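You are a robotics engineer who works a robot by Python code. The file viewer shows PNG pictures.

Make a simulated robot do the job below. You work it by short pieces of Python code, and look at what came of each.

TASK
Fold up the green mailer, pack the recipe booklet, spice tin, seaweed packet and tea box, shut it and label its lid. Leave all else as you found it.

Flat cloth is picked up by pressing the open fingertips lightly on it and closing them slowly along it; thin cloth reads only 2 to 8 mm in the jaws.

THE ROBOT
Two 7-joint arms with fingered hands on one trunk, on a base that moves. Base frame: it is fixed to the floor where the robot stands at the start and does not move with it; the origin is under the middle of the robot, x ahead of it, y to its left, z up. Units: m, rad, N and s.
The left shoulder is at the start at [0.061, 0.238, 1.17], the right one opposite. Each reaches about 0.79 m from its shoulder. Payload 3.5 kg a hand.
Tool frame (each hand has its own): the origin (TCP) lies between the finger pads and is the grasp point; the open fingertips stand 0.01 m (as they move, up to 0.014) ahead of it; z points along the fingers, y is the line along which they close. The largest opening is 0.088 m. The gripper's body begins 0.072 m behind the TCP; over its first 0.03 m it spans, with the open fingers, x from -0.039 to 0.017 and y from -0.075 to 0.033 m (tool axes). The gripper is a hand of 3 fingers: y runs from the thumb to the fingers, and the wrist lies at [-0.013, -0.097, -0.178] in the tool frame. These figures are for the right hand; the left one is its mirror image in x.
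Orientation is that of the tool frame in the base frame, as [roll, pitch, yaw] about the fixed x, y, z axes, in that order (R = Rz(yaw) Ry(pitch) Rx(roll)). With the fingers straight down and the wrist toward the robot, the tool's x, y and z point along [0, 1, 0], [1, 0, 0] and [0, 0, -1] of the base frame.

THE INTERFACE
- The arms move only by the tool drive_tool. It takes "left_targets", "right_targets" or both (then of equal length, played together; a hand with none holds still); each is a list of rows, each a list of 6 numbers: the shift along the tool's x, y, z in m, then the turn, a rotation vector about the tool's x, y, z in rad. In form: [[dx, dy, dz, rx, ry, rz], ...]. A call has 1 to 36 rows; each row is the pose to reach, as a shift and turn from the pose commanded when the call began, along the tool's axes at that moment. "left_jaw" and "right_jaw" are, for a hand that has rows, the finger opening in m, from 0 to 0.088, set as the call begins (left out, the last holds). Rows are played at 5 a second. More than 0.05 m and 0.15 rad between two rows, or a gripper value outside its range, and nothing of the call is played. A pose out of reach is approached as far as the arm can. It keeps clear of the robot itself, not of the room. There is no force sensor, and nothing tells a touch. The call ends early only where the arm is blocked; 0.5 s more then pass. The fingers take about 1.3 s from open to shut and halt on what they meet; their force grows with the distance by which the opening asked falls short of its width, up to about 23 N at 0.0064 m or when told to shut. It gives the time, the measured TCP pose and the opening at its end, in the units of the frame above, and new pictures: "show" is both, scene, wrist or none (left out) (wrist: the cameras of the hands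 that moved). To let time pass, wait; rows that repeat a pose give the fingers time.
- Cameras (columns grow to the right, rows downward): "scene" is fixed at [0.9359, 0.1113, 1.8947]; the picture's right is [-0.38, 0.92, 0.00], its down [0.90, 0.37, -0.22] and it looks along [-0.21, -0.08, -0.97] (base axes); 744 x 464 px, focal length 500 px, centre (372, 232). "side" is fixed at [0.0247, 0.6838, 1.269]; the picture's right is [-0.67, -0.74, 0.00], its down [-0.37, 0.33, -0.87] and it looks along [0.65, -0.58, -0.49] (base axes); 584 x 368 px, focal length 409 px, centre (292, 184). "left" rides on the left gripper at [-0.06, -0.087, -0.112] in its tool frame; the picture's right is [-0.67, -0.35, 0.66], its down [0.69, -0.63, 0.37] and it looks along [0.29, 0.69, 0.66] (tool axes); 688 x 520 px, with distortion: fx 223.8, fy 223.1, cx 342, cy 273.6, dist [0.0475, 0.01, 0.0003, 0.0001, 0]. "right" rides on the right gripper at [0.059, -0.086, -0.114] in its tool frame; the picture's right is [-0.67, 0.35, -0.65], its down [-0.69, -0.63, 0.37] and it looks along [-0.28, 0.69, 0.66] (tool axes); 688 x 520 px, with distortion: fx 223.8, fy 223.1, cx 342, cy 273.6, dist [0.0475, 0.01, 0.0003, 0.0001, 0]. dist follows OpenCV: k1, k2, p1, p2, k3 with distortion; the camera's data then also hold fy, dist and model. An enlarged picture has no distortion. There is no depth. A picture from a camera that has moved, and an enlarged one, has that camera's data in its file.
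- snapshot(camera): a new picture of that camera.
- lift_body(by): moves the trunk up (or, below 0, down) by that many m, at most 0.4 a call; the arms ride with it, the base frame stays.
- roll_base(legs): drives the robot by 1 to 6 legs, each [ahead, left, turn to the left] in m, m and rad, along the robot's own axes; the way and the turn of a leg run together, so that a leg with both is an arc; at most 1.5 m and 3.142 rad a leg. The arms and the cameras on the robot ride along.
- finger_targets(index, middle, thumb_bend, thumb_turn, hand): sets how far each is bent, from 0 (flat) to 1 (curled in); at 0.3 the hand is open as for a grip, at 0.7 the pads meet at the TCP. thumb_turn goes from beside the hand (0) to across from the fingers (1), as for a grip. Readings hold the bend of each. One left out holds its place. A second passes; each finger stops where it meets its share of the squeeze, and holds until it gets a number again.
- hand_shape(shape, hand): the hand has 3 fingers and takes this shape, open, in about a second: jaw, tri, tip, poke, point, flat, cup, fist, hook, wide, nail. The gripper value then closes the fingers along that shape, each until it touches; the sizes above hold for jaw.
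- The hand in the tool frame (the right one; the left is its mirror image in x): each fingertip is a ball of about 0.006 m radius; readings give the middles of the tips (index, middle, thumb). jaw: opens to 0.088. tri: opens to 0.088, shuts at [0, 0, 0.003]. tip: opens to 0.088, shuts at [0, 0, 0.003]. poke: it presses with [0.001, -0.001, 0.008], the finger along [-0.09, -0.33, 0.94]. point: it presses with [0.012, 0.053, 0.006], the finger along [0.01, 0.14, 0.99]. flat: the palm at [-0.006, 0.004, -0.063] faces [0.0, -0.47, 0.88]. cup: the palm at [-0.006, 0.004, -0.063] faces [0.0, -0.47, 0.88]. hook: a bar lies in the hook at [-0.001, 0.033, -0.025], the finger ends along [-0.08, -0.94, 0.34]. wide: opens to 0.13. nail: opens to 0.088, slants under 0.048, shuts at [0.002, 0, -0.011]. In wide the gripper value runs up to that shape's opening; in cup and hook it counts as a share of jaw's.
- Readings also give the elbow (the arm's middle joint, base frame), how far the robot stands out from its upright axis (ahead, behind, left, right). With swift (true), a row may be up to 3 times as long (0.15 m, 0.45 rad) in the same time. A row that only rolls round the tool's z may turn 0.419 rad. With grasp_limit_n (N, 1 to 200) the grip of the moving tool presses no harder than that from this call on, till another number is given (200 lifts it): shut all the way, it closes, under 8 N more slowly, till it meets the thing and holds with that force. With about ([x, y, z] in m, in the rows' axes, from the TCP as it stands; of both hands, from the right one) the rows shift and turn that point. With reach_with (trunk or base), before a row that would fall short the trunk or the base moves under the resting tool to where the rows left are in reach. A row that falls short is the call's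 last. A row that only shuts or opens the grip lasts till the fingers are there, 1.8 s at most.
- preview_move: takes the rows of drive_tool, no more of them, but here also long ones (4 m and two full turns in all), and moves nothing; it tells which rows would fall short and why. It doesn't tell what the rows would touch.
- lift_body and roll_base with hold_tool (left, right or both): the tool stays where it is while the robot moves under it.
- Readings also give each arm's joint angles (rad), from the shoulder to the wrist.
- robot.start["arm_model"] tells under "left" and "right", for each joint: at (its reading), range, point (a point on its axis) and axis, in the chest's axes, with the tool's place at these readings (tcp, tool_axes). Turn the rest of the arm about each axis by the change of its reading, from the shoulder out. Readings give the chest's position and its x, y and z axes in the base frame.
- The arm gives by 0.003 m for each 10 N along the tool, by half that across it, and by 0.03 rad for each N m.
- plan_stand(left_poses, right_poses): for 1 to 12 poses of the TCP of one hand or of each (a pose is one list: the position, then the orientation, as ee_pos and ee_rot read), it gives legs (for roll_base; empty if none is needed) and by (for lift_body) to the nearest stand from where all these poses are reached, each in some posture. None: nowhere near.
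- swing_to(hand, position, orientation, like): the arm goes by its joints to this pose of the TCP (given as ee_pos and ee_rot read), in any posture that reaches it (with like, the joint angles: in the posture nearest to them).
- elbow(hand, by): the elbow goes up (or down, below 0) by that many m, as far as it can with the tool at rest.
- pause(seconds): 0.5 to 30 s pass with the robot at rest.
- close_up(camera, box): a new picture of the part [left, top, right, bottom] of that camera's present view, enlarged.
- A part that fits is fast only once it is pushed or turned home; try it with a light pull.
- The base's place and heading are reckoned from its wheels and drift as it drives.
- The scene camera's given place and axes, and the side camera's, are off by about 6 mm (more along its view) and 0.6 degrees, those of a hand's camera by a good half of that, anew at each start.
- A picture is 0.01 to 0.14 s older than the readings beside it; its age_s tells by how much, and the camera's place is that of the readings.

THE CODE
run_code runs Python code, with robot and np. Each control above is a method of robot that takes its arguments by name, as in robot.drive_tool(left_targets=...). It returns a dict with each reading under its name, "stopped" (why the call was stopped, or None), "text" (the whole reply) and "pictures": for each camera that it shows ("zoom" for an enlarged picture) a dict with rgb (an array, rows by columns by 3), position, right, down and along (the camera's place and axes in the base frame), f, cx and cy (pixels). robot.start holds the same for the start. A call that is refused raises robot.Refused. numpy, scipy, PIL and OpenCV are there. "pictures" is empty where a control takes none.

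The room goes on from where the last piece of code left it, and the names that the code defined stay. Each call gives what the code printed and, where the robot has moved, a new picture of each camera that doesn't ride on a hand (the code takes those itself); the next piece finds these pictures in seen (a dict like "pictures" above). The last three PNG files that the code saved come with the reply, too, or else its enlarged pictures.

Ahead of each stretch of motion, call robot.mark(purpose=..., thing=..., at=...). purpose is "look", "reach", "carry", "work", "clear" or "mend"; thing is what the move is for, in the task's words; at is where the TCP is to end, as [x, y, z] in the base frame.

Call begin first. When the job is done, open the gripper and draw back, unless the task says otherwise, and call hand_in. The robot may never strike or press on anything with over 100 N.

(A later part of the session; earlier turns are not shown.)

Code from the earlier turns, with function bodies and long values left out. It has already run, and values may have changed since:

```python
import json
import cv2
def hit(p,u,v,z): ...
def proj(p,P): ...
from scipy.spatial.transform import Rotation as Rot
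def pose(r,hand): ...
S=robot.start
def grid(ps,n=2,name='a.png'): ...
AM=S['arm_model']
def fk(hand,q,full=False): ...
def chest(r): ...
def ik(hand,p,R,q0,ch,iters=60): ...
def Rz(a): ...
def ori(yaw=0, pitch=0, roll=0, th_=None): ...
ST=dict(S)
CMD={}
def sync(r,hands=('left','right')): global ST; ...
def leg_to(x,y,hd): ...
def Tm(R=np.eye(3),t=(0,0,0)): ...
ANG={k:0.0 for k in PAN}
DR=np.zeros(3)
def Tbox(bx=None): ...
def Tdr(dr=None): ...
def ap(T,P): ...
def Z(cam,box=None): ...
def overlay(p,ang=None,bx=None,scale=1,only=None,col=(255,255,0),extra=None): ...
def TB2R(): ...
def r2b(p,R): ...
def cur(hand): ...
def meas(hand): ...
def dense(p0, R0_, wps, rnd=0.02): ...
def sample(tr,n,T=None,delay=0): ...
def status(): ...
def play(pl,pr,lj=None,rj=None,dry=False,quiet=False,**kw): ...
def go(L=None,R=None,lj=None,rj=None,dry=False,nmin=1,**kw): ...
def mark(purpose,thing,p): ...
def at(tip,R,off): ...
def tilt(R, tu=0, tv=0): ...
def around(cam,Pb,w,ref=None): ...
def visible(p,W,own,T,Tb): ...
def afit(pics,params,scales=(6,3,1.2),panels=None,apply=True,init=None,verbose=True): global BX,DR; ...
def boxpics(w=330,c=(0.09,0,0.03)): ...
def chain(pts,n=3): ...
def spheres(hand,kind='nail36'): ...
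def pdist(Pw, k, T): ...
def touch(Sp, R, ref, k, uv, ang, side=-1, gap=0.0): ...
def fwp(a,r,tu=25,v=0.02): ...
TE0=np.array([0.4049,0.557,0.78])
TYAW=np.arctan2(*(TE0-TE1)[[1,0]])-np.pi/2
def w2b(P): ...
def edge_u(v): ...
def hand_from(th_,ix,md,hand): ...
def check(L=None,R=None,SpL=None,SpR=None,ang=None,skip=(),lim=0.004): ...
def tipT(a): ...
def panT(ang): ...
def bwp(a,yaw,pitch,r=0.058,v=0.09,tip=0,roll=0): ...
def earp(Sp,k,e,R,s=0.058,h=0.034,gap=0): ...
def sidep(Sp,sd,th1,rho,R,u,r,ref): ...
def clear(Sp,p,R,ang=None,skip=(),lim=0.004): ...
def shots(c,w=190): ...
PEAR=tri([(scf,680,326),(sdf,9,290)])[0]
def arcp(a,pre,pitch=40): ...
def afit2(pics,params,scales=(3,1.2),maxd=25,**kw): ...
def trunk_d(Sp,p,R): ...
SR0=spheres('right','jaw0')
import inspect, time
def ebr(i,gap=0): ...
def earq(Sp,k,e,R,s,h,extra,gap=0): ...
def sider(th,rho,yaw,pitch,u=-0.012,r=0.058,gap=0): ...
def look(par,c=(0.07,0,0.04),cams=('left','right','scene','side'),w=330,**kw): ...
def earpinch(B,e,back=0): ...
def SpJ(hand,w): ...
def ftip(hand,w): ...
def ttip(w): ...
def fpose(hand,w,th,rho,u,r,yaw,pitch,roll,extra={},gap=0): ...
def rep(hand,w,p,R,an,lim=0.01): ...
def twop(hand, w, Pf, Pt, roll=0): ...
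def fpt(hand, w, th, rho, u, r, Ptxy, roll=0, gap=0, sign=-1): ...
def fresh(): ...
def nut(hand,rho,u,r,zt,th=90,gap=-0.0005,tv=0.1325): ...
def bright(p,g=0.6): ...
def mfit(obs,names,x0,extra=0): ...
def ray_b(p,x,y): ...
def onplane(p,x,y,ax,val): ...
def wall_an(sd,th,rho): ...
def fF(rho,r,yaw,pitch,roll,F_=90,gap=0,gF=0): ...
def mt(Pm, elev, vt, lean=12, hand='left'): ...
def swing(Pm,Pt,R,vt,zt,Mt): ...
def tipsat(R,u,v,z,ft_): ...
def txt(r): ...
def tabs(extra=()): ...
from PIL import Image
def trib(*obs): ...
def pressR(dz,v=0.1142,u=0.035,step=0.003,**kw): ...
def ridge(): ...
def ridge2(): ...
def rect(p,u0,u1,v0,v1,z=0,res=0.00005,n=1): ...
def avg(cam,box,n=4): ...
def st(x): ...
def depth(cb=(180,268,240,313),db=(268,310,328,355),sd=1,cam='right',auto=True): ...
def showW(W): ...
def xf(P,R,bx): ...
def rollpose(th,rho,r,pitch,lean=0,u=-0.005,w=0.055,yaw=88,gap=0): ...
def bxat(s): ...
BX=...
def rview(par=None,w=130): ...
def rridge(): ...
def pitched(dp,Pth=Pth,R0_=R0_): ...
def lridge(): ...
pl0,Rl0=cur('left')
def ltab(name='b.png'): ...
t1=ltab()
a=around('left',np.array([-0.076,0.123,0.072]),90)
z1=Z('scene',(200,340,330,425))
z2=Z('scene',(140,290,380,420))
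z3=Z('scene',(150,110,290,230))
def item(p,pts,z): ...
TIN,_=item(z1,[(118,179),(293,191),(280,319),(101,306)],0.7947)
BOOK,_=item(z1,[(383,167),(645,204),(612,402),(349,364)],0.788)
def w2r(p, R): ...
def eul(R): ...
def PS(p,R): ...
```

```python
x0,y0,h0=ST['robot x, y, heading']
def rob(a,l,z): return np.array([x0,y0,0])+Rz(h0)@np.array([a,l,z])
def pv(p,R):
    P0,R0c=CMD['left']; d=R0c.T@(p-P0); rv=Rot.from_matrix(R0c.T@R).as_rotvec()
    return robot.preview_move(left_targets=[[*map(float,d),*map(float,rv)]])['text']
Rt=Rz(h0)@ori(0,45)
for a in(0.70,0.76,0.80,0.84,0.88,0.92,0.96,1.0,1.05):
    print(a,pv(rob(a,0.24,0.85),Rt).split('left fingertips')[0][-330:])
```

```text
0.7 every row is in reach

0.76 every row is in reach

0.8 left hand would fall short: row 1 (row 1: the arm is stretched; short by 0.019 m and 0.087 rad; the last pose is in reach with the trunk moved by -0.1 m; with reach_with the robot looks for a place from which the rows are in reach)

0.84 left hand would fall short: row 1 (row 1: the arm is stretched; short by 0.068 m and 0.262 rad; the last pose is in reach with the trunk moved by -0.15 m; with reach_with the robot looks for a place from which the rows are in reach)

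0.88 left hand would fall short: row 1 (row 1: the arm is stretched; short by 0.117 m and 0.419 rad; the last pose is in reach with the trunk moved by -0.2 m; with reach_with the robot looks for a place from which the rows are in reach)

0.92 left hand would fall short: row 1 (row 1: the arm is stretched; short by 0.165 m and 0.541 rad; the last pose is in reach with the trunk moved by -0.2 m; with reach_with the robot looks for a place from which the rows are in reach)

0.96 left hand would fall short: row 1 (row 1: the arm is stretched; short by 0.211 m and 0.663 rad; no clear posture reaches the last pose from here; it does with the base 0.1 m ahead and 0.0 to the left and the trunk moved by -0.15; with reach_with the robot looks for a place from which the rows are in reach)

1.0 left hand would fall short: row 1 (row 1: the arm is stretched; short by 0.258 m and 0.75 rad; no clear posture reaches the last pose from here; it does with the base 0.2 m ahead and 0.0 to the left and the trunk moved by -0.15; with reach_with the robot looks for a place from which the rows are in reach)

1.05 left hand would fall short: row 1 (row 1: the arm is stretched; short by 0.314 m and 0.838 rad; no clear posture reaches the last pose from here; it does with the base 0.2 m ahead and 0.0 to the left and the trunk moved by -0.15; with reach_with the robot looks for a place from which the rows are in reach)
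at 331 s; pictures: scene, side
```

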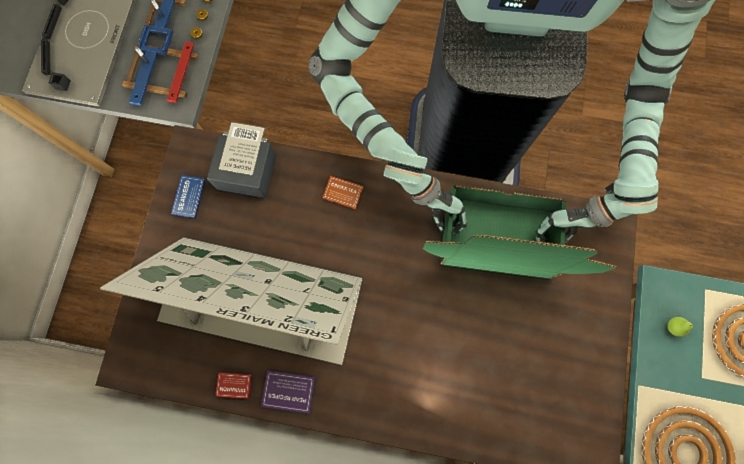

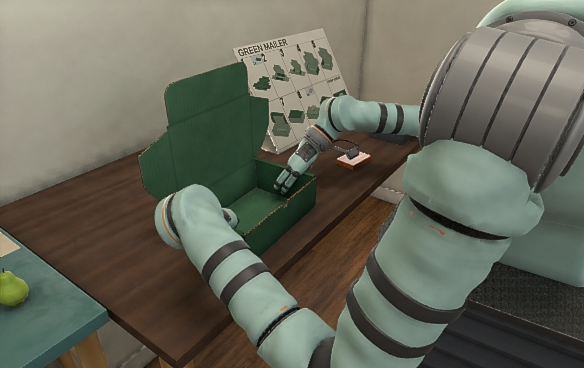

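```python
TY=np.radians(TYAW); NT=np.array([np.cos(TY),np.sin(TY),0]); TT=np.array([-np.sin(TY),np.cos(TY),0]); D0=np.array(TE0[:2])@NT[:2]
def tw(d,t,z=0): return NT*(d+D0)+TT*t+np.array([0,0,z])
def wt(P): P=np.array(P); return np.stack([P@NT-D0,P@TT,P[...,2]],-1)
def dbox(P,c,R,h):
    q=np.abs((P-c)@R)-h; return np.linalg.norm(np.maximum(q,0),axis=1)+np.minimum(q.max(1),0)
def dseg(P,a,b):
    t=np.clip((P-a)@(b-a)/((b-a)@(b-a)),0,1); return np.linalg.norm(P-a-t[:,None]*(b-a),axis=1)
b0=tw(0.281,-0.352,0.783); b1=tw(0.431,-0.352,1.047); ez=(b1-b0)/np.linalg.norm(b1-b0); RB=np.c_[np.cross(TT,ez),TT,ez]; RTb=np.c_[NT,TT,[0,0,1]]
def room(P,lid=None):
    o={'board':dbox(P,(b0+b1)/2,RB,np.array([0.003,0.213,np.linalg.norm(b1-b0)/2])),
       'foot':dbox(P,tw(0.378,-0.35,0.783),RTb,np.array([0.097,0.213,0.003])),
       'strut':np.minimum(*[dseg(P,tw(0.462,t,0.785),tw(0.40,t,0.99)) for t in(-0.225,-0.478)])-0.006,
       'wall':0.63-wt(P)[:,0],
       'disp':dbox(P,np.array([0.677,-0.322,0.817]),Rz(np.radians(13)),np.array([0.054,0.058,0.038]))}
    return o
q=ST['left_joint angles']; ch=chest(ST); x,Rx,P,A=fk('left',q); print((P@ch[1].T+ch[0]).round(3),ST['left_elbow'],np.linalg.norm(np.diff(P,axis=0),axis=1).round(3))
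# draw arm model on the side and scene pictures
def armS(hand,q,ch):
    x,Rx,P,A=fk(hand,q); P=P@ch[1].T+ch[0]; out=[]
    for a,b,r0,r1,n in((P[1],P[3],0.065,0.05,7),(P[3],P[5],0.05,0.045,7)):
        out+=[np.r_[a+(b-a)*t,r0+(r1-r0)*t] for t in np.linspace(0,1,n)]
    return np.array(out)
ims=[]
for cam in('scene','side'):
    p=Z(cam); im=cv2.resize(p['rgb'],None,fx=1.5,fy=1.5)
    for hand in('left','right'):
        S_=armS(hand,ST[hand+'_joint angles'],ch); pp,RR=pose(ST,hand); Sp=SpJ(hand,0.02); S_=np.vstack([S_,np.c_[pp+Sp[30:,:3]@RR.T,Sp[30:,3]]]); W=ap(Tdr(),S_[:,:3])
        for w_,r_ in zip(W,S_[:,3]):
            d=(w_-p['position'])@p['along']
            if d>0.2: c=proj(p,w_[None])[0]*1.5; cv2.circle(im,(int(c[0]),int(c[1])),int(1.5*p['f']*r_/d),(255,255,0),1)
    ims.append(im)
grid(ims,1,'a.png')
```

```text
[[0.139 0.31  1.166]
 [0.124 0.376 1.166]
 [0.131 0.4   1.079]
 [0.175 0.461 0.88 ]
 [0.27  0.473 0.886]
 [0.453 0.48  0.953]
 [0.484 0.451 0.919]] [0.1788, 0.4613, 0.8788] [0.067 0.09  0.213 0.096 0.194 0.055]
at 331 s; pictures: a.png
```

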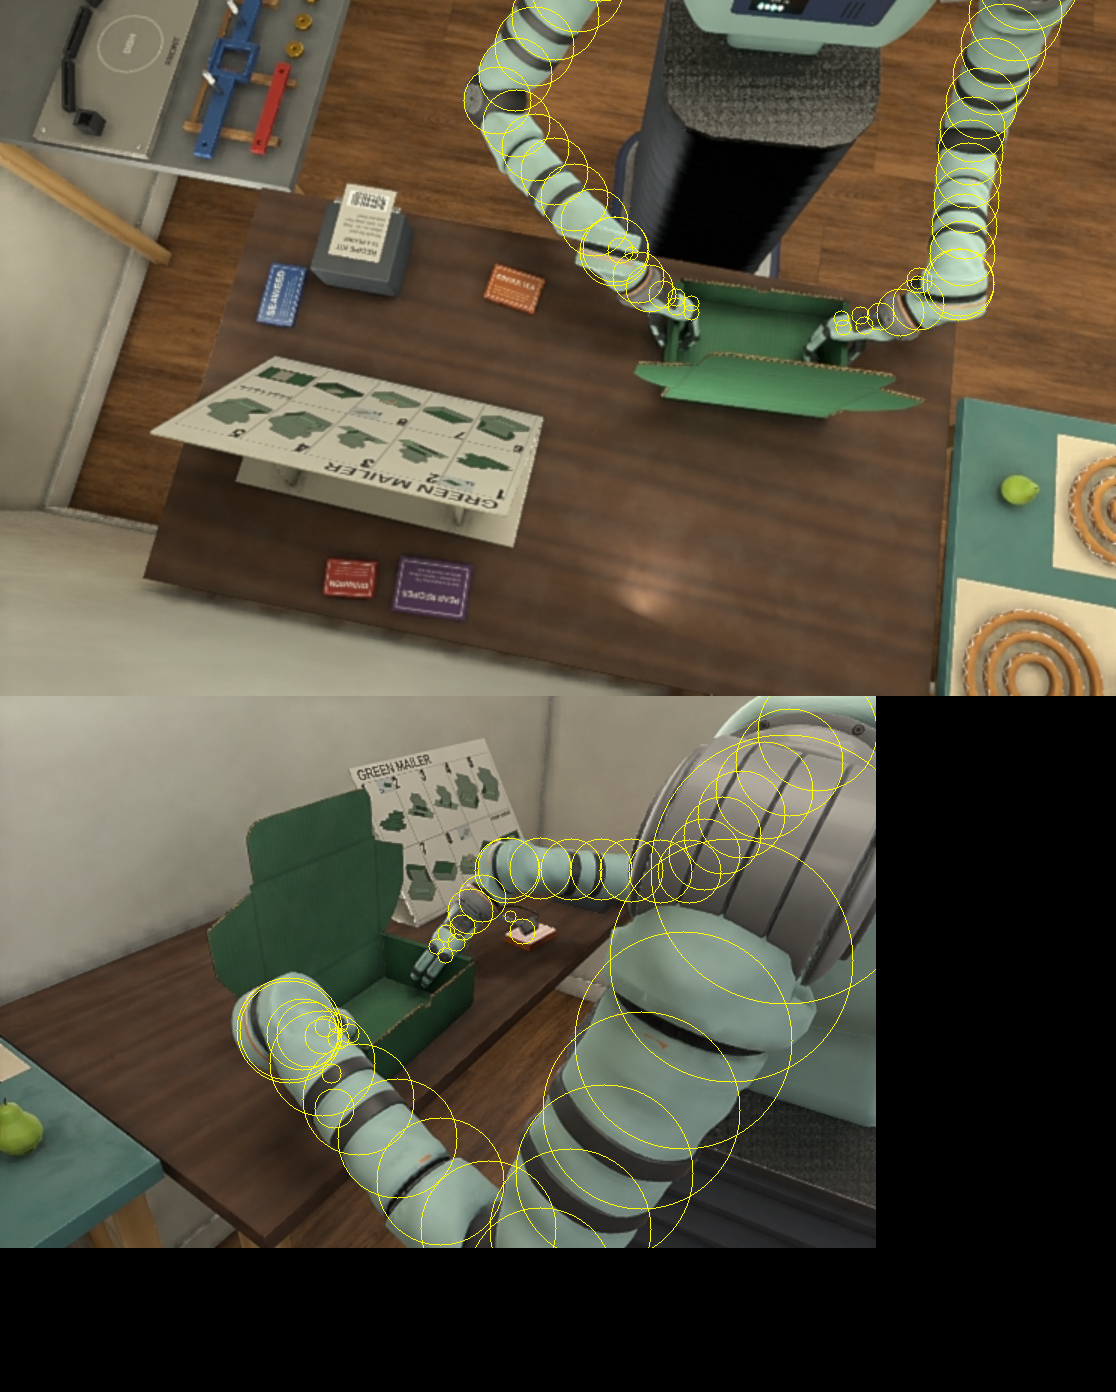

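```python
def elbows(S_,W,n=24,a=0.302,b=0.287):
    d=np.linalg.norm(W-S_)
    if d>a+b-0.006: return []
    e=(W-S_)/d; x=(a*a-b*b+d*d)/(2*d); rr=np.sqrt(max(a*a-x*x,0)); n1=np.cross(e,[0,0,1]); n1/=np.linalg.norm(n1); n2=np.cross(e,n1)
    return [(ph,S_+e*x+rr*(np.cos(ph)*n2+np.sin(ph)*n1)) for ph in np.linspace(-np.pi,np.pi,n,endpoint=False)]
tt7=np.linspace(0,1,8)[:,None]
def armclear(S_,E,W):
    P=np.vstack([S_+(E-S_)*tt7,E+(W-E)*tt7]); rad=np.r_[np.linspace(.065,.05,8),np.linspace(.05,.045,7),0.056]
    o=room(P); return min((o[k]-rad).min() for k in('board','strut','wall')), (P[:,2]-rad).min()-0.7805
def handclear(hand,p,R,w=0.085):
    Sp=SpJ(hand,w); o=room(p+Sp[:,:3]@R.T); return min((o[k]-Sp[:,3]).min() for k in('board','strut','wall','foot'))
for nm,c,yl in(('tin',TIN,-71),('book',BOOK,-75)):
    res=[]
    for yaw,ax in[(yl+k,'long') for k in(-15,0,15)]+[(yl+90+k,'short') for k in(-25,-12,0)]:
        for roll in(-50,-35,-20,0,20,35,50):
            for pit in(0,7,-7):
                R_=ori(yaw,pit,roll); p=np.r_[c[:2],0.791]; hc=handclear('left',p,R_)
                if hc<0.005: continue
                W=p+R_@np.array([0.013,-0.097,-0.178]); best=(-1,)
                for zs,ds in((0.97,0.10),(1.07,0.06),(1.17,0.06),(1.27,0.06),(1.37,0.06)):
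                    for ts in np.arange(-0.4,0.25,0.04):
                        S_=tw(ds,ts,zs)
                        for ph,E in elbows(S_,W,12):
                            ac,tz=armclear(S_,E,W)
                            if tz>0.02 and ac>best[0]: best=(round(ac,3),zs,round(ts,2),round(np.degrees(ph)))
                res.append((round(min(hc,best[0]),3),ax,yaw,pit,roll,round(hc,3),best))
    res.sort(key=lambda x:-x[0]); print(nm)
    for x in res[:6]: print('  ',x)
    for x in [x for x in res if x[1]=='long' and x[2]==yl and x[3]==0][:4]: print('  L',x)
    for x in [x for x in res if x[1]=='short'][:4]: print('  S',x)
```

```text
tin
book
at 331 s; pictures: none, as the robot has not moved
```

```python
print(TYAW,TE0,D0,wt(TIN),wt(BOOK),wt(np.array([0.952,0.056,1.047])))
R_=ori(-71,0,0); p=np.r_[TIN[:2],0.791]; Sp=SpJ('left',0.085); o=room(p+Sp[:,:3]@R_.T); print({k:(round((o[k]-Sp[:,3]).min(),3),(o[k]-Sp[:,3]).argmin()) for k in o})
```

```text
0.208818720987074 [0.4049 0.557  0.78  ] 0.4069273342225678 [ 0.7159 -0.1362  0.7947] [ 0.6839 -0.0238  0.788 ] [0.5453 0.0525 1.047 ]
{'board': (np.float64(0.227), np.int64(38)), 'foot': (np.float64(0.19), np.int64(38)), 'strut': (np.float64(0.225), np.int64(38)), 'wall': (np.float64(-0.118), np.int64(26)), 'disp': (np.float64(0.356), np.int64(38))}
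at 331 s; pictures: none, as the robot has not moved
```

```python
TY=TYAW; NT=np.array([np.cos(TY),np.sin(TY),0]); TT=np.array([-np.sin(TY),np.cos(TY),0]); D0=np.array(TE0[:2])@NT[:2]
b0=tw(0.281,-0.352,0.783); b1=tw(0.431,-0.352,1.047); ez=(b1-b0)/np.linalg.norm(b1-b0); RB=np.c_[np.cross(TT,ez),TT,ez]; RTb=np.c_[NT,TT,[0,0,1]]
print(wt(TIN),wt(BOOK),wt(np.array([0.952,0.056,1.047])),wt(np.array([1.24,-0.409,0.78])))
t0_=time.time()
for nm,c,yl in(('tin',TIN,-71),('book',BOOK,-75)):
    res=[]
    for yaw,ax in[(yl+k,'long') for k in(-15,0)]+[(yl+90+k,'short') for k in(-25,0)]:
        for roll in(-45,-30,-15,0,15,30,45):
            for pit in(0,7):
                R_=ori(yaw,pit,roll); p=np.r_[c[:2],0.791]; hc=handclear('left',p,R_)
                if hc<0.005: continue
                W=p+R_@np.array([0.013,-0.097,-0.178]); best=(-1,)
                for zs,ds in((0.97,0.10),(1.07,0.06),(1.17,0.06),(1.27,0.06)):
                    for ts in np.arange(-0.32,0.25,0.04):
                        S_=tw(ds,ts,zs)
                        for ph,E in elbows(S_,W,12):
                            ac,tz=armclear(S_,E,W)
                            if tz>0.02 and ac>best[0]: best=(round(float(ac),3),zs,round(float(ts),2),round(np.degrees(ph)))
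                res.append((round(float(min(hc,best[0])),3),ax,yaw,pit,roll,round(float(hc),3),best))
    res.sort(key=lambda x:-x[0]); print(nm)
    for x in res[:5]: print('  ',x)
    for x in [x for x in res if x[1]=='long' and x[2]==yl and x[3]==0][:3]: print('  L',x)
    for x in [x for x in res if x[1]=='short'][:3]: print('  S',x)
print(time.time()-t0_)
```

```text
[ 0.56   -0.3621  0.7947] [ 0.5515 -0.2455  0.788 ] [ 0.4314 -0.1426  1.047 ] [ 0.6167 -0.6572  0.78  ]
tin
   (0.031, 'long', -86, 0, 15, 0.036, (0.031, 0.97, -0.04, -60))
   (0.029, 'long', -86, 7, 15, 0.029, (0.031, 0.97, -0.12, -60))
   (0.022, 'long', -71, 7, 15, 0.025, (0.022, 0.97, -0.0, -90))
   (0.016, 'long', -71, 7, 0, 0.024, (0.016, 0.97, -0.16, -60))
   (0.016, 'long', -71, 0, 15, 0.038, (0.016, 0.97, -0.0, -60))
  L (0.016, 'long', -71, 0, 15, 0.038, (0.016, 0.97, -0.0, -60))
  L (0.013, 'long', -71, 0, 0, 0.021, (0.013, 0.97, 0.04, -60))
  L (-0.003, 'long', -71, 0, 30, 0.022, (-0.003, 0.97, -0.0, -90))
  S (0.01, 'short', -6, 0, -30, 0.01, (0.018, 0.97, 0.12, -90))
  S (0.009, 'short', -6, 0, -45, 0.009, (0.022, 0.97, -0.16, -90))
  S (0.008, 'short', -6, 7, -45, 0.011, (0.008, 0.97, -0.2, -90))
book
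   (0.055, 'long', -75, 7, 15, 0.055, (0.058, 0.97, 0.24, -30))
   (0.048, 'long', -90, 7, 30, 0.048, (0.056, 1.07, 0.2, -60))
   (0.046, 'long', -75, 0, 15, 0.046, (0.052, 0.97, 0.2, -60))
   (0.044, 'long', -90, 0, 30, 0.046, (0.044, 1.07, 0.12, -60))
   (0.035, 'long', -90, 0, 15, 0.043, (0.035, 1.17, 0.04, -60))
  L (0.046, 'long', -75, 0, 15, 0.046, (0.052, 0.97, 0.2, -60))
  L (0.021, 'long', -75, 0, 30, 0.029, (0.021, 0.97, -0.04, -90))
  L (0.015, 'long', -75, 0, 0, 0.023, (0.015, 0.97, -0.24, -90))
  S (0.019, 'short', -10, 7, -45, 0.019, (0.074, 1.17, 0.16, -30))
  S (0.018, 'short', -10, 0, -30, 0.018, (0.056, 1.07, 0.2, -60))
  S (0.017, 'short', -10, 0, -45, 0.017, (0.062, 0.97, -0.2, -90))
3.6264169216156006
at 331 s; pictures: none, as the robot has not moved
```

```python
sc=Z('scene'); print('wall',wt(hit(sc,330,462,0.0)),wt(hit(sc,200,418,0.0)),'pear',wt(np.r_[PEAR[:2],0.8]),'teal',wt(hit(sc,640,266,0.78)),'grey',wt(hit(sc,196,126,0.78)))
def SpFlat(hand):
    s=-1 if hand=='left' else 1; B=SpJ(hand,0.08)[30:]
    out=[]
    for x0_,x1 in((0.008,0.005),(-0.009,-0.009)):
        for t in np.linspace(0,1,8): out.append([s*(x0_+(x1-x0_)*t),0.026+0.059*t,-0.066+0.049*t,0.008-0.002*t])
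    for t in np.linspace(0,1,8): out.append([s*(0.012+0.022*t),-0.026+0.073*t,-0.08+0.041*t,0.014-0.008*t])
    return np.vstack([out,B])
SFL=SpFlat('left'); tipF=np.array([0.002,0.085,-0.017])
CH0=(np.array([0.0091+0.0013,0.0,1.1687]),chest(S)[1])
def chestT(d,t,hd,by=0):
    Rr=Rz(np.radians(hd)+TY); return tw(d,t,by)+Rr@CH0[0], Rr@CH0[1]
def oriT(yaw,pitch=0,roll=0): return Rz(TY)@ori(yaw,pitch,roll)
def swivel(P):
    S_,E,W=P[1],P[3],P[5]; e=(W-S_)/np.linalg.norm(W-S_); n1=np.cross(e,[0,0,1]); n1/=np.linalg.norm(n1); n2=np.cross(e,n1); x=E-S_
    return np.degrees(np.arctan2(x@n1,x@n2))
res=[]
for yaw in(-70,-76,-82):
  for pit in(12,18):
    R_=oriT(yaw,pit); p=at(tw(0.56,-0.347,0.801),R_,tipF); o=room(p+SFL[:,:3]@R_.T); hc=min((o[k]-SFL[:,3]).min() for k in('board','strut'))
    W=p+R_@np.array([0.013,-0.097,-0.178])
    for by in(-0.05,-0.1,-0.13):
      for hd,dd in((-55,-0.2),(-70,-0.195),(-85,-0.18)):
        for t in np.arange(-0.05,0.22,0.025):
            c_,cR_=chestT(dd,t,hd,by); S_=c_+cR_@np.array(AM['left']['point'][1]); El=[(ph,E) for ph,E in elbows(S_,W,24) if -1.1<ph<0.1]
            if not El or np.linalg.norm(W-S_)>0.568: continue
            cs=[armclear(S_,E,W) for ph,E in El]
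            res.append((round(float(min(hc,min(c[0] for c in cs))),3),yaw,pit,by,hd,round(float(t),3),round(float(hc),3),round(float(min(c[1] for c in cs)),3),round(float(np.linalg.norm(W-S_)),3)))
res.sort(key=lambda x:-x[0])
for x in res[:14]: print(x)
```

```text
wall [ 0.8428 -0.1627  0.    ] [ 0.7871 -0.6533  0.    ] pear [0.2629 0.5461 0.8   ] teal [0.137  0.4755 0.78  ] grey [-0.0077 -0.6049  0.78  ]
(0.034, -82, 18, -0.05, -85, 0.125, 0.046, 0.061, 0.565)
(0.034, -82, 18, -0.1, -70, 0.05, 0.046, 0.057, 0.555)
(0.034, -82, 18, -0.1, -70, 0.075, 0.046, 0.061, 0.564)
(0.034, -82, 18, -0.1, -85, 0.1, 0.046, 0.038, 0.538)
(0.034, -82, 18, -0.1, -85, 0.125, 0.046, 0.048, 0.547)
(0.034, -82, 18, -0.1, -85, 0.15, 0.046, 0.061, 0.557)
(0.034, -82, 18, -0.13, -55, 0.0, 0.046, 0.061, 0.568)
(0.034, -82, 18, -0.13, -70, 0.025, 0.046, 0.02, 0.537)
(0.034, -82, 18, -0.13, -70, 0.05, 0.046, 0.03, 0.546)
(0.034, -82, 18, -0.13, -70, 0.075, 0.046, 0.042, 0.555)
(0.034, -82, 18, -0.13, -70, 0.1, 0.046, 0.058, 0.566)
(0.034, -82, 18, -0.13, -85, 0.1, 0.046, 0.012, 0.53)
(0.034, -82, 18, -0.13, -85, 0.125, 0.046, 0.022, 0.539)
(0.034, -82, 18, -0.13, -85, 0.15, 0.046, 0.033, 0.549)
at 331 s; pictures: none, as the robot has not moved
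```

```python
_room=room
def room(P):
    o=_room(P); o['wall']=0.77-wt(P)[:,0]; return o
res=[]
for yaw in(-76,-82,-88):
  for pit in(18,):
    R_=oriT(yaw,pit); p=at(tw(0.56,-0.347,0.801),R_,tipF); o=room(p+SFL[:,:3]@R_.T); hc=min((o[k]-SFL[:,3]).min() for k in('board','strut'))
    W=p+R_@np.array([0.013,-0.097,-0.178])
    for by in(-0.05,-0.1,-0.13):
      for hd,dd in((-55,-0.2),(-70,-0.195),(-85,-0.18)):
        for t in np.arange(-0.05,0.22,0.025):
            c_,cR_=chestT(dd,t,hd,by); S_=c_+cR_@np.array(AM['left']['point'][1]); El=[(ph,E) for ph,E in elbows(S_,W,24) if -1.1<ph<0.1]
            if not El or np.linalg.norm(W-S_)>0.568: continue
            cs=[armclear(S_,E,W) for ph,E in El]
            res.append((round(float(min(c[0] for c in cs)),3),yaw,pit,by,hd,round(float(t),3),round(float(hc),3),round(float(min(c[1] for c in cs)),3),round(float(np.linalg.norm(W-S_)),3)))
res.sort(key=lambda x:-min(x[0],x[6]+0.015))
for x in res[:12]: print(x)
def boxobs(P,bx,ang=None,names=None):
    Tb=Tbox(bx); Q=ap(np.linalg.inv(Tb),P); T=panT({**ANG,**(ang or {})})
    return {k:pdist(Q,k,T) for k in (names or ('F','B','lid','tuck','fL','fR','oL','oR','iL','iR'))}
def simarm(hand,poses,q,ch,Sp,bx=None,show=3,ang=None):
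    # poses in world frame
    worst={}
    for i,(p,R_) in enumerate(poses):
        q,e,P=ik(hand,p,R_,q,ch); A_=armS(hand,q,ch); A_[-1,3]=0.056; Hs=np.c_[p+Sp[:,:3]@R_.T,Sp[:,3]]; al=np.vstack([A_,Hs])
        o=room(al[:,:3]); o={k:(v-al[:,3]).min() for k,v in o.items()}; wa=wt(A_[:,:3]); o['tableArm']=(np.hypot(np.maximum(-wa[:,0],0),np.maximum(wa[:,2]-0.7805,0))-A_[:,3]).min()
        if bx is not None: o.update({k:(v-al[:,3]).min() for k,v in boxobs(al[:,:3],bx,ang).items()})
        o['pear']=(np.linalg.norm(al[:,:3]-np.r_[PEAR[:2],0.82],axis=1)-al[:,3]-0.04).min()
        for k,v in o.items():
            if v<worst.get(k,(9,))[0]: worst[k]=(round(float(v),3),i)
        lim=np.array(AM[hand]['range']); mg=np.minimum(q-lim[:,0],lim[:,1]-q).min()
        if e>0.002 or i%show==0 or i==len(poses)-1: print(i,'err',round(e,4),'tcp',wt(p).round(2),'elb',wt(P[3]).round(2),'sw',round(swivel(P)),'q',q.round(2),'mg',round(mg,2))
    print({k:v for k,v in worst.items() if v[0]<0.07}); return q
```

```text
(0.055, -82, 18, -0.13, -85, 0.175, 0.046, 0.048, 0.56)
(0.051, -82, 18, -0.13, -85, 0.15, 0.046, 0.033, 0.549)
(0.05, -82, 18, -0.13, -70, 0.1, 0.046, 0.058, 0.566)
(0.049, -88, 18, -0.13, -85, 0.125, 0.062, 0.047, 0.559)
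(0.047, -76, 18, -0.1, -85, 0.2, 0.032, 0.061, 0.563)
(0.047, -76, 18, -0.13, -70, 0.125, 0.032, 0.048, 0.559)
(0.048, -76, 18, -0.13, -85, 0.175, 0.032, 0.025, 0.542)
(0.051, -76, 18, -0.13, -85, 0.2, 0.032, 0.041, 0.555)
(0.047, -82, 18, -0.1, -85, 0.15, 0.046, 0.061, 0.557)
(0.046, -82, 18, -0.13, -85, 0.125, 0.046, 0.022, 0.539)
(0.046, -88, 18, -0.1, -85, 0.125, 0.062, 0.061, 0.568)
(0.045, -76, 18, -0.1, -85, 0.175, 0.032, 0.052, 0.551)
at 331 s; pictures: none, as the robot has not moved
```

```python
for yaw,pit,tc in((-80,18,-0.345),(-80,12,-0.345)):
  R_=oriT(yaw,pit); p=at(tw(0.56,tc,0.801),R_,tipF); W=p+R_@np.array([0.013,-0.097,-0.178]); print(wt(W))
  for by in(0,-0.05,-0.1):
    for t in(0.05,0.09,0.13,0.17):
        c_,cR_=chestT(-0.183,t,-80,by); S_=c_+cR_@np.array(AM['left']['point'][1])
        if np.linalg.norm(W-S_)>0.578: continue
        print(by,t,round(np.linalg.norm(W-S_),3),[(round(np.degrees(ph)),round(float(armclear(S_,E,W)[0]),3)) for ph,E in elbows(S_,W,12) if -1.7<ph<0.1])
print('now swivel',[round(swivel(fk(h,ST[h+'_joint angles'])[2]@chest(ST)[1].T)) for h in('left','right')])
# trunk outline from the scene picture
z=Z('scene',(390,0,620,200)); Image.fromarray(bright(z,0.45)).save('a.png'); zs=Z('side',(340,150,584,368)); Image.fromarray(bright(zs,0.5)).save('b.png')
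```

```text
[ 0.5321 -0.1236  0.8979]
0 0.05 0.563 [(-90, 0.053), (-60, 0.051), (-30, 0.04), (0, 0.018)]
0 0.09 0.576 [(-90, 0.05), (-60, 0.049), (-30, 0.042), (0, 0.029)]
-0.05 0.05 0.541 [(-90, 0.068), (-60, 0.066), (-30, 0.052), (0, 0.022)]
-0.05 0.09 0.554 [(-90, 0.069), (-60, 0.068), (-30, 0.056), (0, 0.033)]
-0.05 0.13 0.569 [(-90, 0.066), (-60, 0.066), (-30, 0.057), (0, 0.042)]
-0.1 0.05 0.522 [(-90, 0.079), (-60, 0.077), (-30, 0.062), (0, 0.028)]
-0.1 0.09 0.535 [(-90, 0.08), (-60, 0.08), (-30, 0.067), (0, 0.038)]
-0.1 0.13 0.551 [(-90, 0.08), (-60, 0.08), (-30, 0.069), (0, 0.048)]
-0.1 0.17 0.569 [(-90, 0.076), (-60, 0.076), (-30, 0.068), (0, 0.053)]
[ 0.5341 -0.1348  0.9206]
0 0.05 0.558 [(-90, 0.045), (-60, 0.043), (-30, 0.031), (0, 0.011)]
0 0.09 0.571 [(-90, 0.043), (-60, 0.042), (-30, 0.034), (0, 0.02)]
-0.05 0.05 0.537 [(-90, 0.058), (-60, 0.057), (-30, 0.043), (0, 0.014)]
-0.05 0.09 0.551 [(-90, 0.059), (-60, 0.058), (-30, 0.046), (0, 0.024)]
-0.05 0.13 0.567 [(-90, 0.056), (-60, 0.056), (-30, 0.047), (0, 0.032)]
-0.1 0.05 0.521 [(-90, 0.068), (-60, 0.067), (-30, 0.053), (0, 0.019)]
-0.1 0.09 0.535 [(-90, 0.069), (-60, 0.069), (-30, 0.056), (0, 0.029)]
-0.1 0.13 0.551 [(-90, 0.068), (-60, 0.069), (-30, 0.058), (0, 0.038)]
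-0.1 0.17 0.57 [(-90, 0.064), (-60, 0.064), (-30, 0.056), (0, 0.042)]
now swivel [-18, 49]
at 331 s; pictures: a.png, b.png
```

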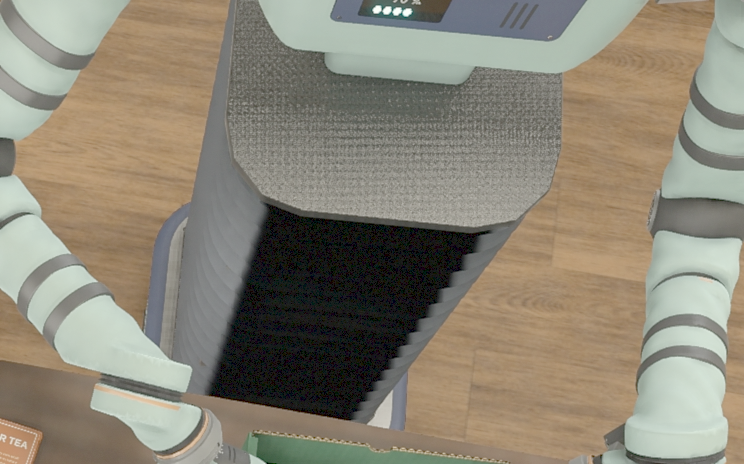

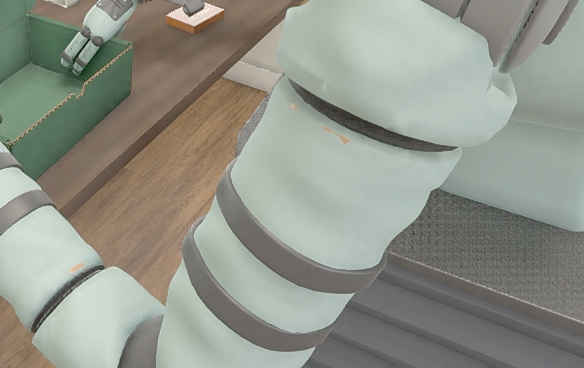

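```python
x0,y0,h0=ST['robot x, y, heading']; Tr=Tdr() 
def w2rob(P): P=ap(np.linalg.inv(Tdr()),np.array(P)) if False else ap(np.linalg.inv(Tw),np.array(P)); return (P-np.array([x0,y0,0]))@Rz(h0)
pts=[(562,75),(561,150),(552,185),(530,208),(490,228),(400,224),(300,212),(265,198),(235,160),(227,120),(232,20)]
Tw=np.linalg.inv(Tdr())
for zz in(0.8,0.85,0.9,0.95):
    Q=np.array([w2rob(hit(z,x,y,zz)) for x,y in pts]); print(zz,Q[:,:2].round(3).tolist())
```

```text
0.8 [[-0.075, 0.203], [0.015, 0.203], [0.057, 0.194], [0.086, 0.172], [0.114, 0.131], [0.119, 0.038], [0.117, -0.066], [0.104, -0.103], [0.064, -0.138], [0.018, -0.15], [-0.105, -0.154]]
0.85 [[-0.038, 0.183], [0.048, 0.183], [0.088, 0.175], [0.116, 0.153], [0.142, 0.115], [0.147, 0.026], [0.145, -0.074], [0.133, -0.109], [0.095, -0.142], [0.05, -0.154], [-0.066, -0.158]]
0.9 [[-0.001, 0.163], [0.081, 0.163], [0.119, 0.155], [0.146, 0.135], [0.171, 0.098], [0.176, 0.013], [0.173, -0.081], [0.162, -0.115], [0.125, -0.147], [0.083, -0.158], [-0.028, -0.162]]
0.95 [[0.036, 0.143], [0.114, 0.143], [0.15, 0.135], [0.176, 0.116], [0.199, 0.081], [0.204, 0.001], [0.202, -0.089], [0.191, -0.122], [0.156, -0.152], [0.116, -0.162], [0.011, -0.166]]
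at 331 s; pictures: none, as the robot has not moved
```

```python
def w2r(p,R): T=Tdr(); return ap(T,np.array(p,float)),T[:3,:3]@R
def W2B(p,R): T=np.linalg.inv(Tbox()); return ap(T,np.array(p,float)),T[:3,:3]@R
def B2W(p,R): T=Tbox(); return ap(T,np.array(p,float)),T[:3,:3]@R
def RB2(a,l,z,R):  # robot-fixed pose -> box frame
    x0,y0,h0=ST['robot x, y, heading']; return r2b(np.array([x0,y0,0])+Rz(h0)@np.array([a,l,z]),Rz(h0)@R)
def baseT():
    x0,y0,h0=ST['robot x, y, heading']; P=wt(ap(np.linalg.inv(Tdr()),np.array([x0,y0,0.]))); return np.r_[P[:2],np.degrees(h0-DR[2]-TY)].round(3)
def legT(d,t,hd):
    P=ap(Tdr(),tw(d,t,0)); return leg_to(P[0],P[1],np.radians(hd)+TY+DR[2])
print(baseT())
pl0,Rl0=meas('left'); pr0,Rr0=cur('right')
pk=RB2(0.40,0.30,0.97,ori(-60,10))
L=[(pl0+[0,0,0.008],Rl0,0.015),(pl0-Rl0[:,2]*0.08+[0,0,0.008],Rl0,0.03),(pk[0],pk[1],0.04)]
R=[(np.array([0.0,-0.119,0.0255]),Rr0,0.005)]
tl=dense(*cur('left'),L); n=int(np.ceil(tl[0][-1])); PL=sample(tl,n); PRt=sample(dense(*cur('right'),R),n,T=3)
print([(i,c) for i,c in enumerate(clear(SpJ('left',0.024),*x,None,lim=0.008,skip=('eFL','eBL','sL')) for x in PL) if c])
mark('clear','green mailer, left wall',pk[0])
r=play(PL,PRt,rj=0.0,grasp_limit_n=200)
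pr=Z('left'); a=around('left',np.array([0.0,0.0,0.0]),420); c=around('side',np.array([0.02,-0.115,0.02]),90); d=around('scene',np.array([-0.03,0.115,0.02]),60); e=around('right',np.array([-0.076,-0.12,0.072]),90)
grid([bright(x,.55) for x in(a,c,d,e)],2,'a.png')
```

```text
[-0.333  0.099  4.447]
[(0, {'oL': (3.3, 30), 'iL': (-1.9, 30)}), (1, {'oL': (6.2, 9)}), (2, {'iL': (6.5, 29)}), (3, {'iL': (8.0, 19)})]
11 rows; clock 334.2
left tcp [-0.0748  0.2879  0.1877] err mm [-0.6 -0.1  0.6] rad [-0.001 -0.005 -0.003] open 0.0241 bend [0.61, 0.6, 0.58, 1.0] 
    tips [[-0.0709, 0.2706, 0.1883], [-0.0564, 0.2787, 0.1875], [-0.0839, 0.3032, 0.1829]] 
    q [0.202, 0.887, 0.274, 2.089, 2.108, -1.792, -0.012] elb [-0.372  0.458  0.199]
right tcp [-0.0023 -0.1183  0.0272] err mm [-2.3  0.7  1.7] rad [-0.002  0.002  0.004] open 0.0098 bend [0.67, 0.66, 0.68, 1.0] 
    tips [[-0.0053, -0.1067, 0.0236], [0.0056, -0.1065, 0.0307], [-0.0004, -0.1239, 0.0273]] 
    q [0.428, 0.656, -0.562, 1.901, 1.255, -1.075, -0.747] elb [-0.29  -0.417  0.154]
at 334 s; pictures: scene, side, a.png
```

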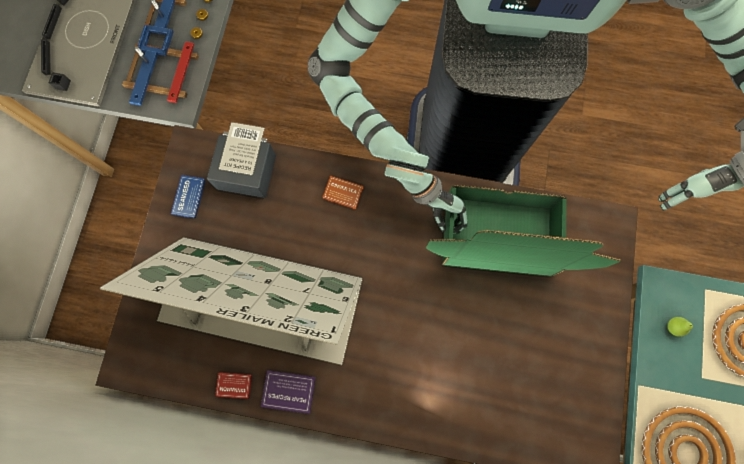

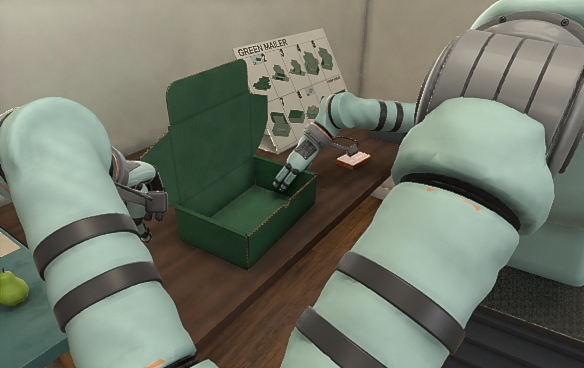

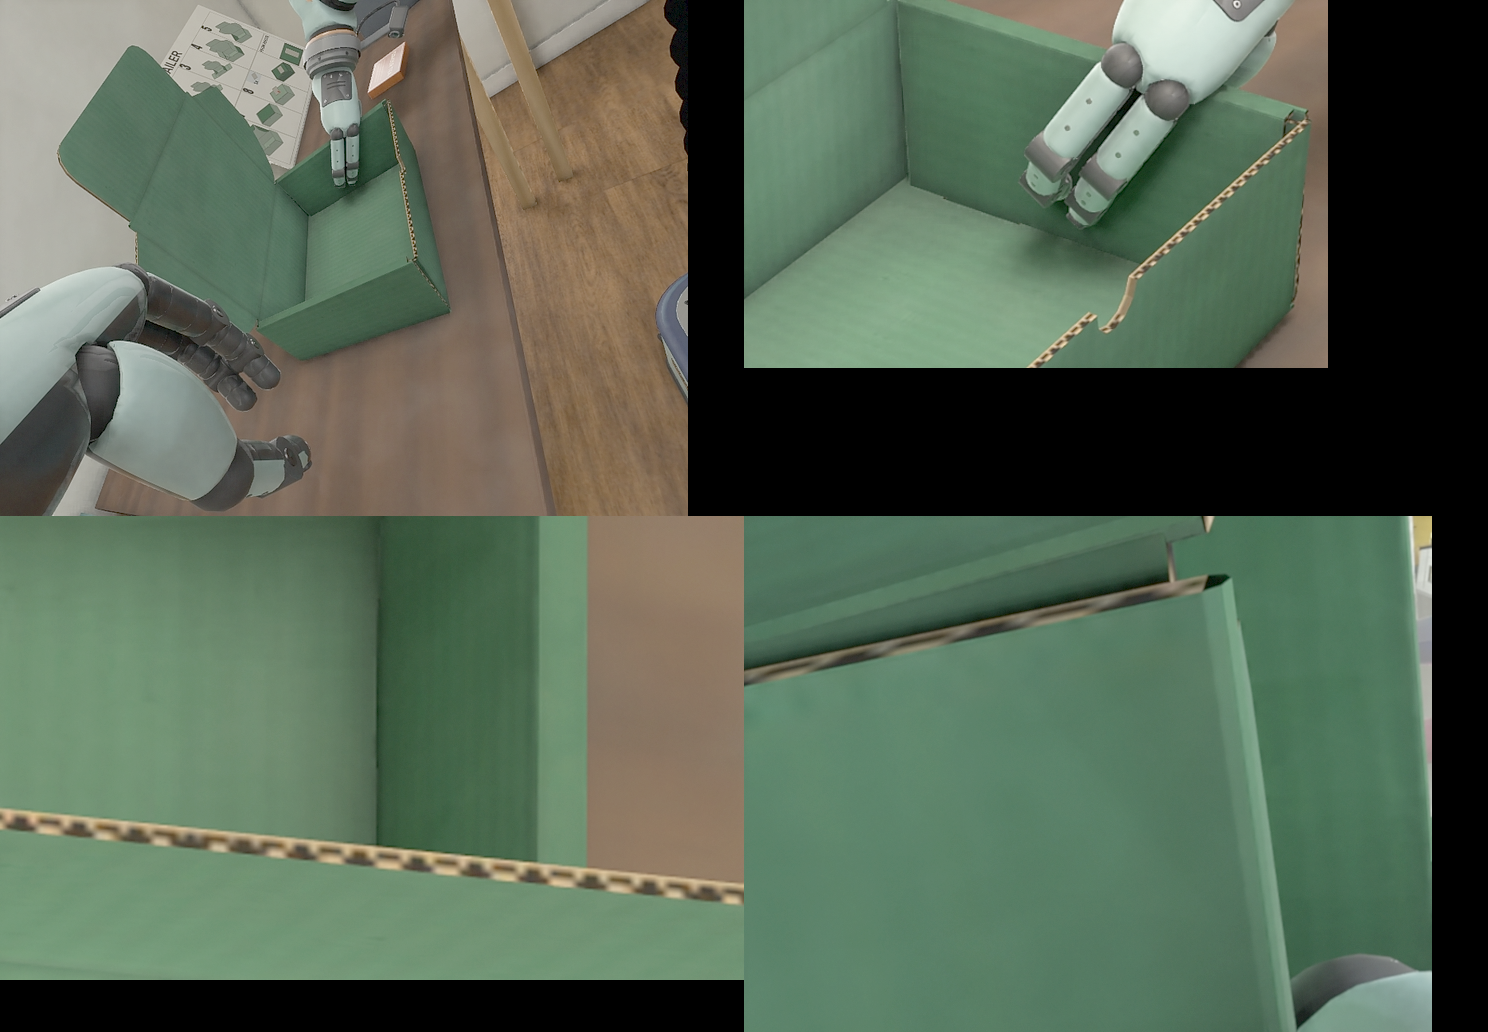

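```python
Tb_in_hand=np.linalg.inv(Tm(*[CMD['right'][1]],t=CMD['right'][0]))@TB2R()
def bx_from_hand(pR=None):
    p,R_=pR or CMD['right']; T=np.linalg.inv(Tdr())@Tm(R_,t=p)@Tb_in_hand; return np.array([T[0,3],T[1,3],np.arctan2(T[1,0],T[0,0])])
print(bx_from_hand(),BX)
lg=legT(-0.225,0.08,25); print(lg)
robot.mark(purpose='carry',thing='green mailer, out of the arm\'s way',at=[0.66,0.33,0.81])
r=robot.roll_base(legs=[lg]); sync(r); print(r['stopped'],baseT())
BX=bx_from_hand(); print(BX,wt(np.r_[BX[:2],0]))
scf=Z('scene'); sdf=Z('side')
ps=[around('scene',np.array([0.07,0,0.04]),330),around('side',np.array([0.07,0,0.04]),400)]; afit2(ps,['BX'])
ph=[Z('left'),Z('right')]; afit2(ph,['DR']); print(DR,baseT())
grid([overlay(p) for p in ph+ps],2,'a.png'); status()
```

```text
[0.5998 0.2764 0.2651] [0.5998 0.2764 0.2651]
[0.10045419301007102, -0.04646310546909391, 0.35872102243340415]
None [-0.224  0.083 25.99 ]
[0.6244 0.4358 0.6449] [0.1896 0.2969 0.    ]
BX [0.6106 0.4311 0.7625] {} unfit []
BX [0.6106 0.4311 0.7625] {} unfit []
[-0.0026  0.0068  0.0148] [-0.227  0.082 25.807]
left tcp [-0.0264  0.2871  0.1874] err mm [0. 0. 0.] rad [0. 0. 0.] open 0.0241 bend [0.61, 0.6, 0.58, 1.0] 
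    tips [[-0.0246, 0.2695, 0.1879], [-0.0092, 0.2757, 0.1871], [-0.0335, 0.3034, 0.1827]] 
    q [0.204, 0.887, 0.274, 2.087, 2.108, -1.792, -0.012] elb [-0.303  0.493  0.2  ]
right tcp [-0.0039 -0.1254  0.0259] err mm [0. 0. 0.] rad [0. 0. 0.] open 0.0093 bend [0.67, 0.65, 0.68, 1.0] 
    tips [[-0.0068, -0.1147, 0.022], [0.0066, -0.1145, 0.0295], [-0.0026, -0.1312, 0.026]] 
    q [0.428, 0.656, -0.562, 1.899, 1.257, -1.073, -0.75] elb [-0.33  -0.387  0.152]
at 336 s; pictures: scene, side, a.png
```

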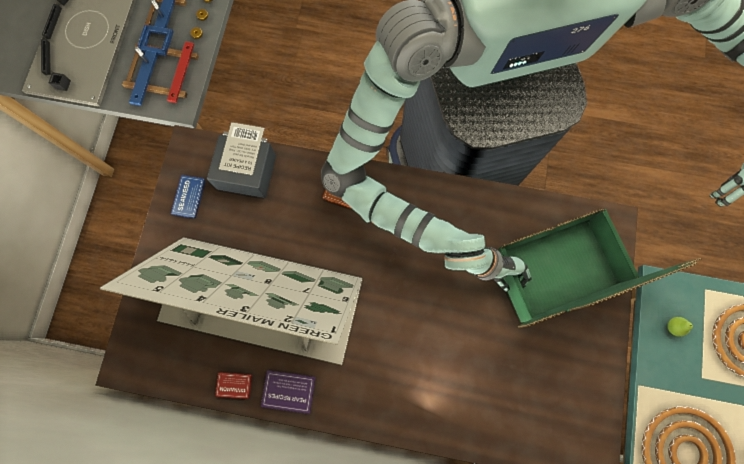

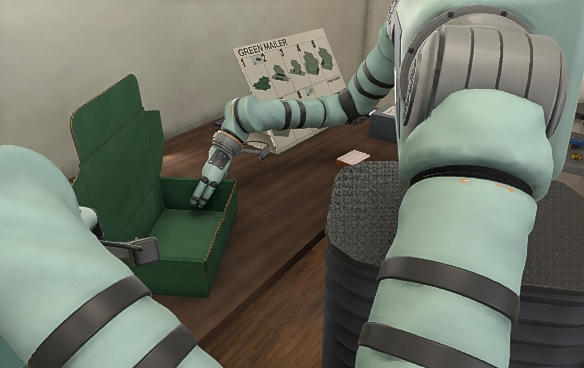

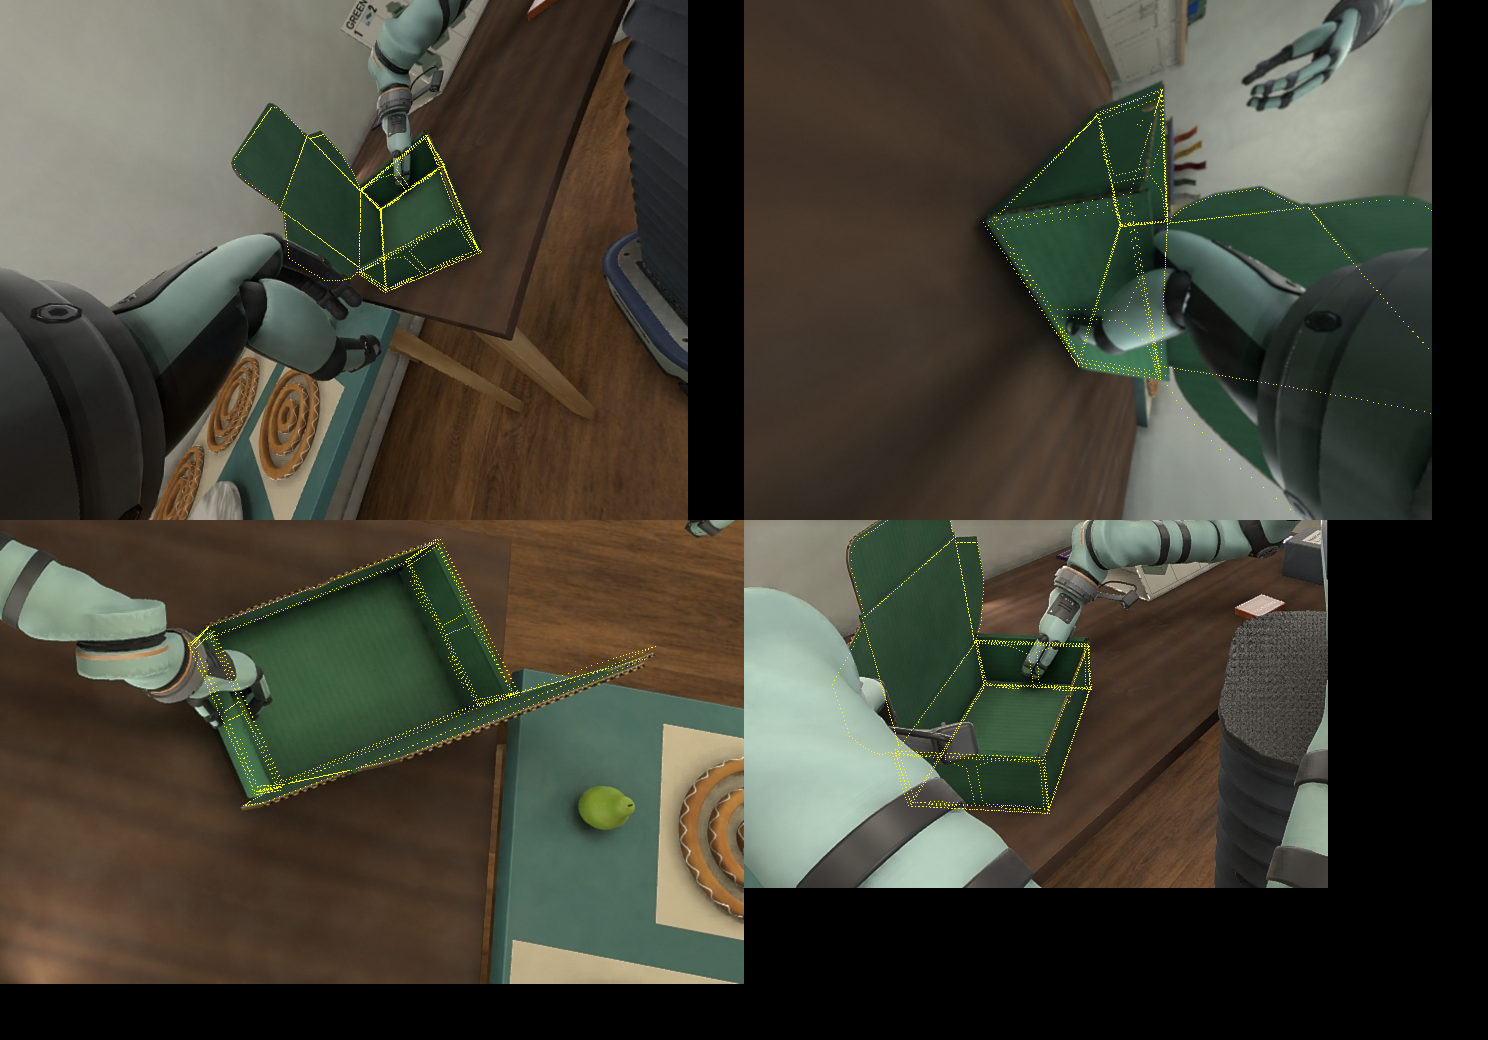

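```python
Tb_in_hand=np.linalg.inv(Tm(CMD['right'][1],t=CMD['right'][0]))@TB2R()
BXg=np.r_[tw(0.455,0.285)[:2],TY+np.radians(6)]
pr0,Rr0=cur('right'); pg,Rg=xf(pr0+[0,0,-0.0055],Rr0,BXg)
def chW():
    c,R_=chest(ST); Ti=np.linalg.inv(Tdr()); return ap(Ti,c),Ti[:3,:3]@R_
Rw=[(pg,Rg,0.03)]
pkL=RB2(0.17,0.53,0.98,ori(-2,18))
tr=dense(*cur('right'),Rw); tl=dense(*cur('left'),[(pkL[0],pkL[1],0.04)]); n=int(np.ceil(max(tr[0][-1],tl[0][-1]))); PRt=sample(tr,n); PL=sample(tl,n)
qr=simarm('right',[B2W(*x) for x in PRt],ST['right_joint angles'],chW(),SR0,show=5)
ql=simarm('left',[B2W(*x) for x in PL],ST['left_joint angles'],chW(),SpJ('left',0.024),show=5)
play(PL,PRt,dry=True)
```

```text
0 err 0.0 tcp [0.25 0.18 0.81] elb [ 0.1  -0.2   0.94] sw 50 q [ 0.44  0.65 -0.55  1.85  1.27 -1.05 -0.77] mg 0.67
5 err 0.0 tcp [0.38 0.17 0.81] elb [ 0.14 -0.17  0.96] sw 49 q [ 0.6   0.61 -0.46  1.48  1.29 -0.97 -0.83] mg 1.02
9 err 0.0 tcp [0.46 0.16 0.8 ] elb [ 0.16 -0.13  0.98] sw 47 q [ 0.77  0.55 -0.42  1.1   1.29 -0.89 -0.92] mg 0.95
{}
0 err 0.0 tcp [-0.01  0.53  0.97] elb [-0.36  0.55  0.98] sw -46 q [ 0.14  0.88  0.33  2.12  2.09 -1.78 -0.  ] mg 0.4
5 err 0.0 tcp [-0.19  0.59  0.98] elb [-0.49  0.43  0.97] sw -46 q [-0.43  0.61  1.    2.31  2.09 -1.72 -0.02] mg 0.2
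9 err 0.0 tcp [-0.3   0.63  0.98] elb [-0.52  0.35  0.97] sw -44 q [-0.57  0.41  1.3   2.22  2.11 -1.69 -0.07] mg 0.29
{}
10 rows every row is in reach
left fingertips at the last pose, as now bent (base frame): [[0.079, 0.667, 0.983], [0.07, 0.679, 0.983], [0.049, 0.651, 0.973]]
right fingertips at the last pose, as now bent (base frame): [[0.911, 0.379, 0.8], [0.921, 0.383, 0.808], [0.92, 0.364, 0.804]]
at 336 s; pictures: scene, side
```

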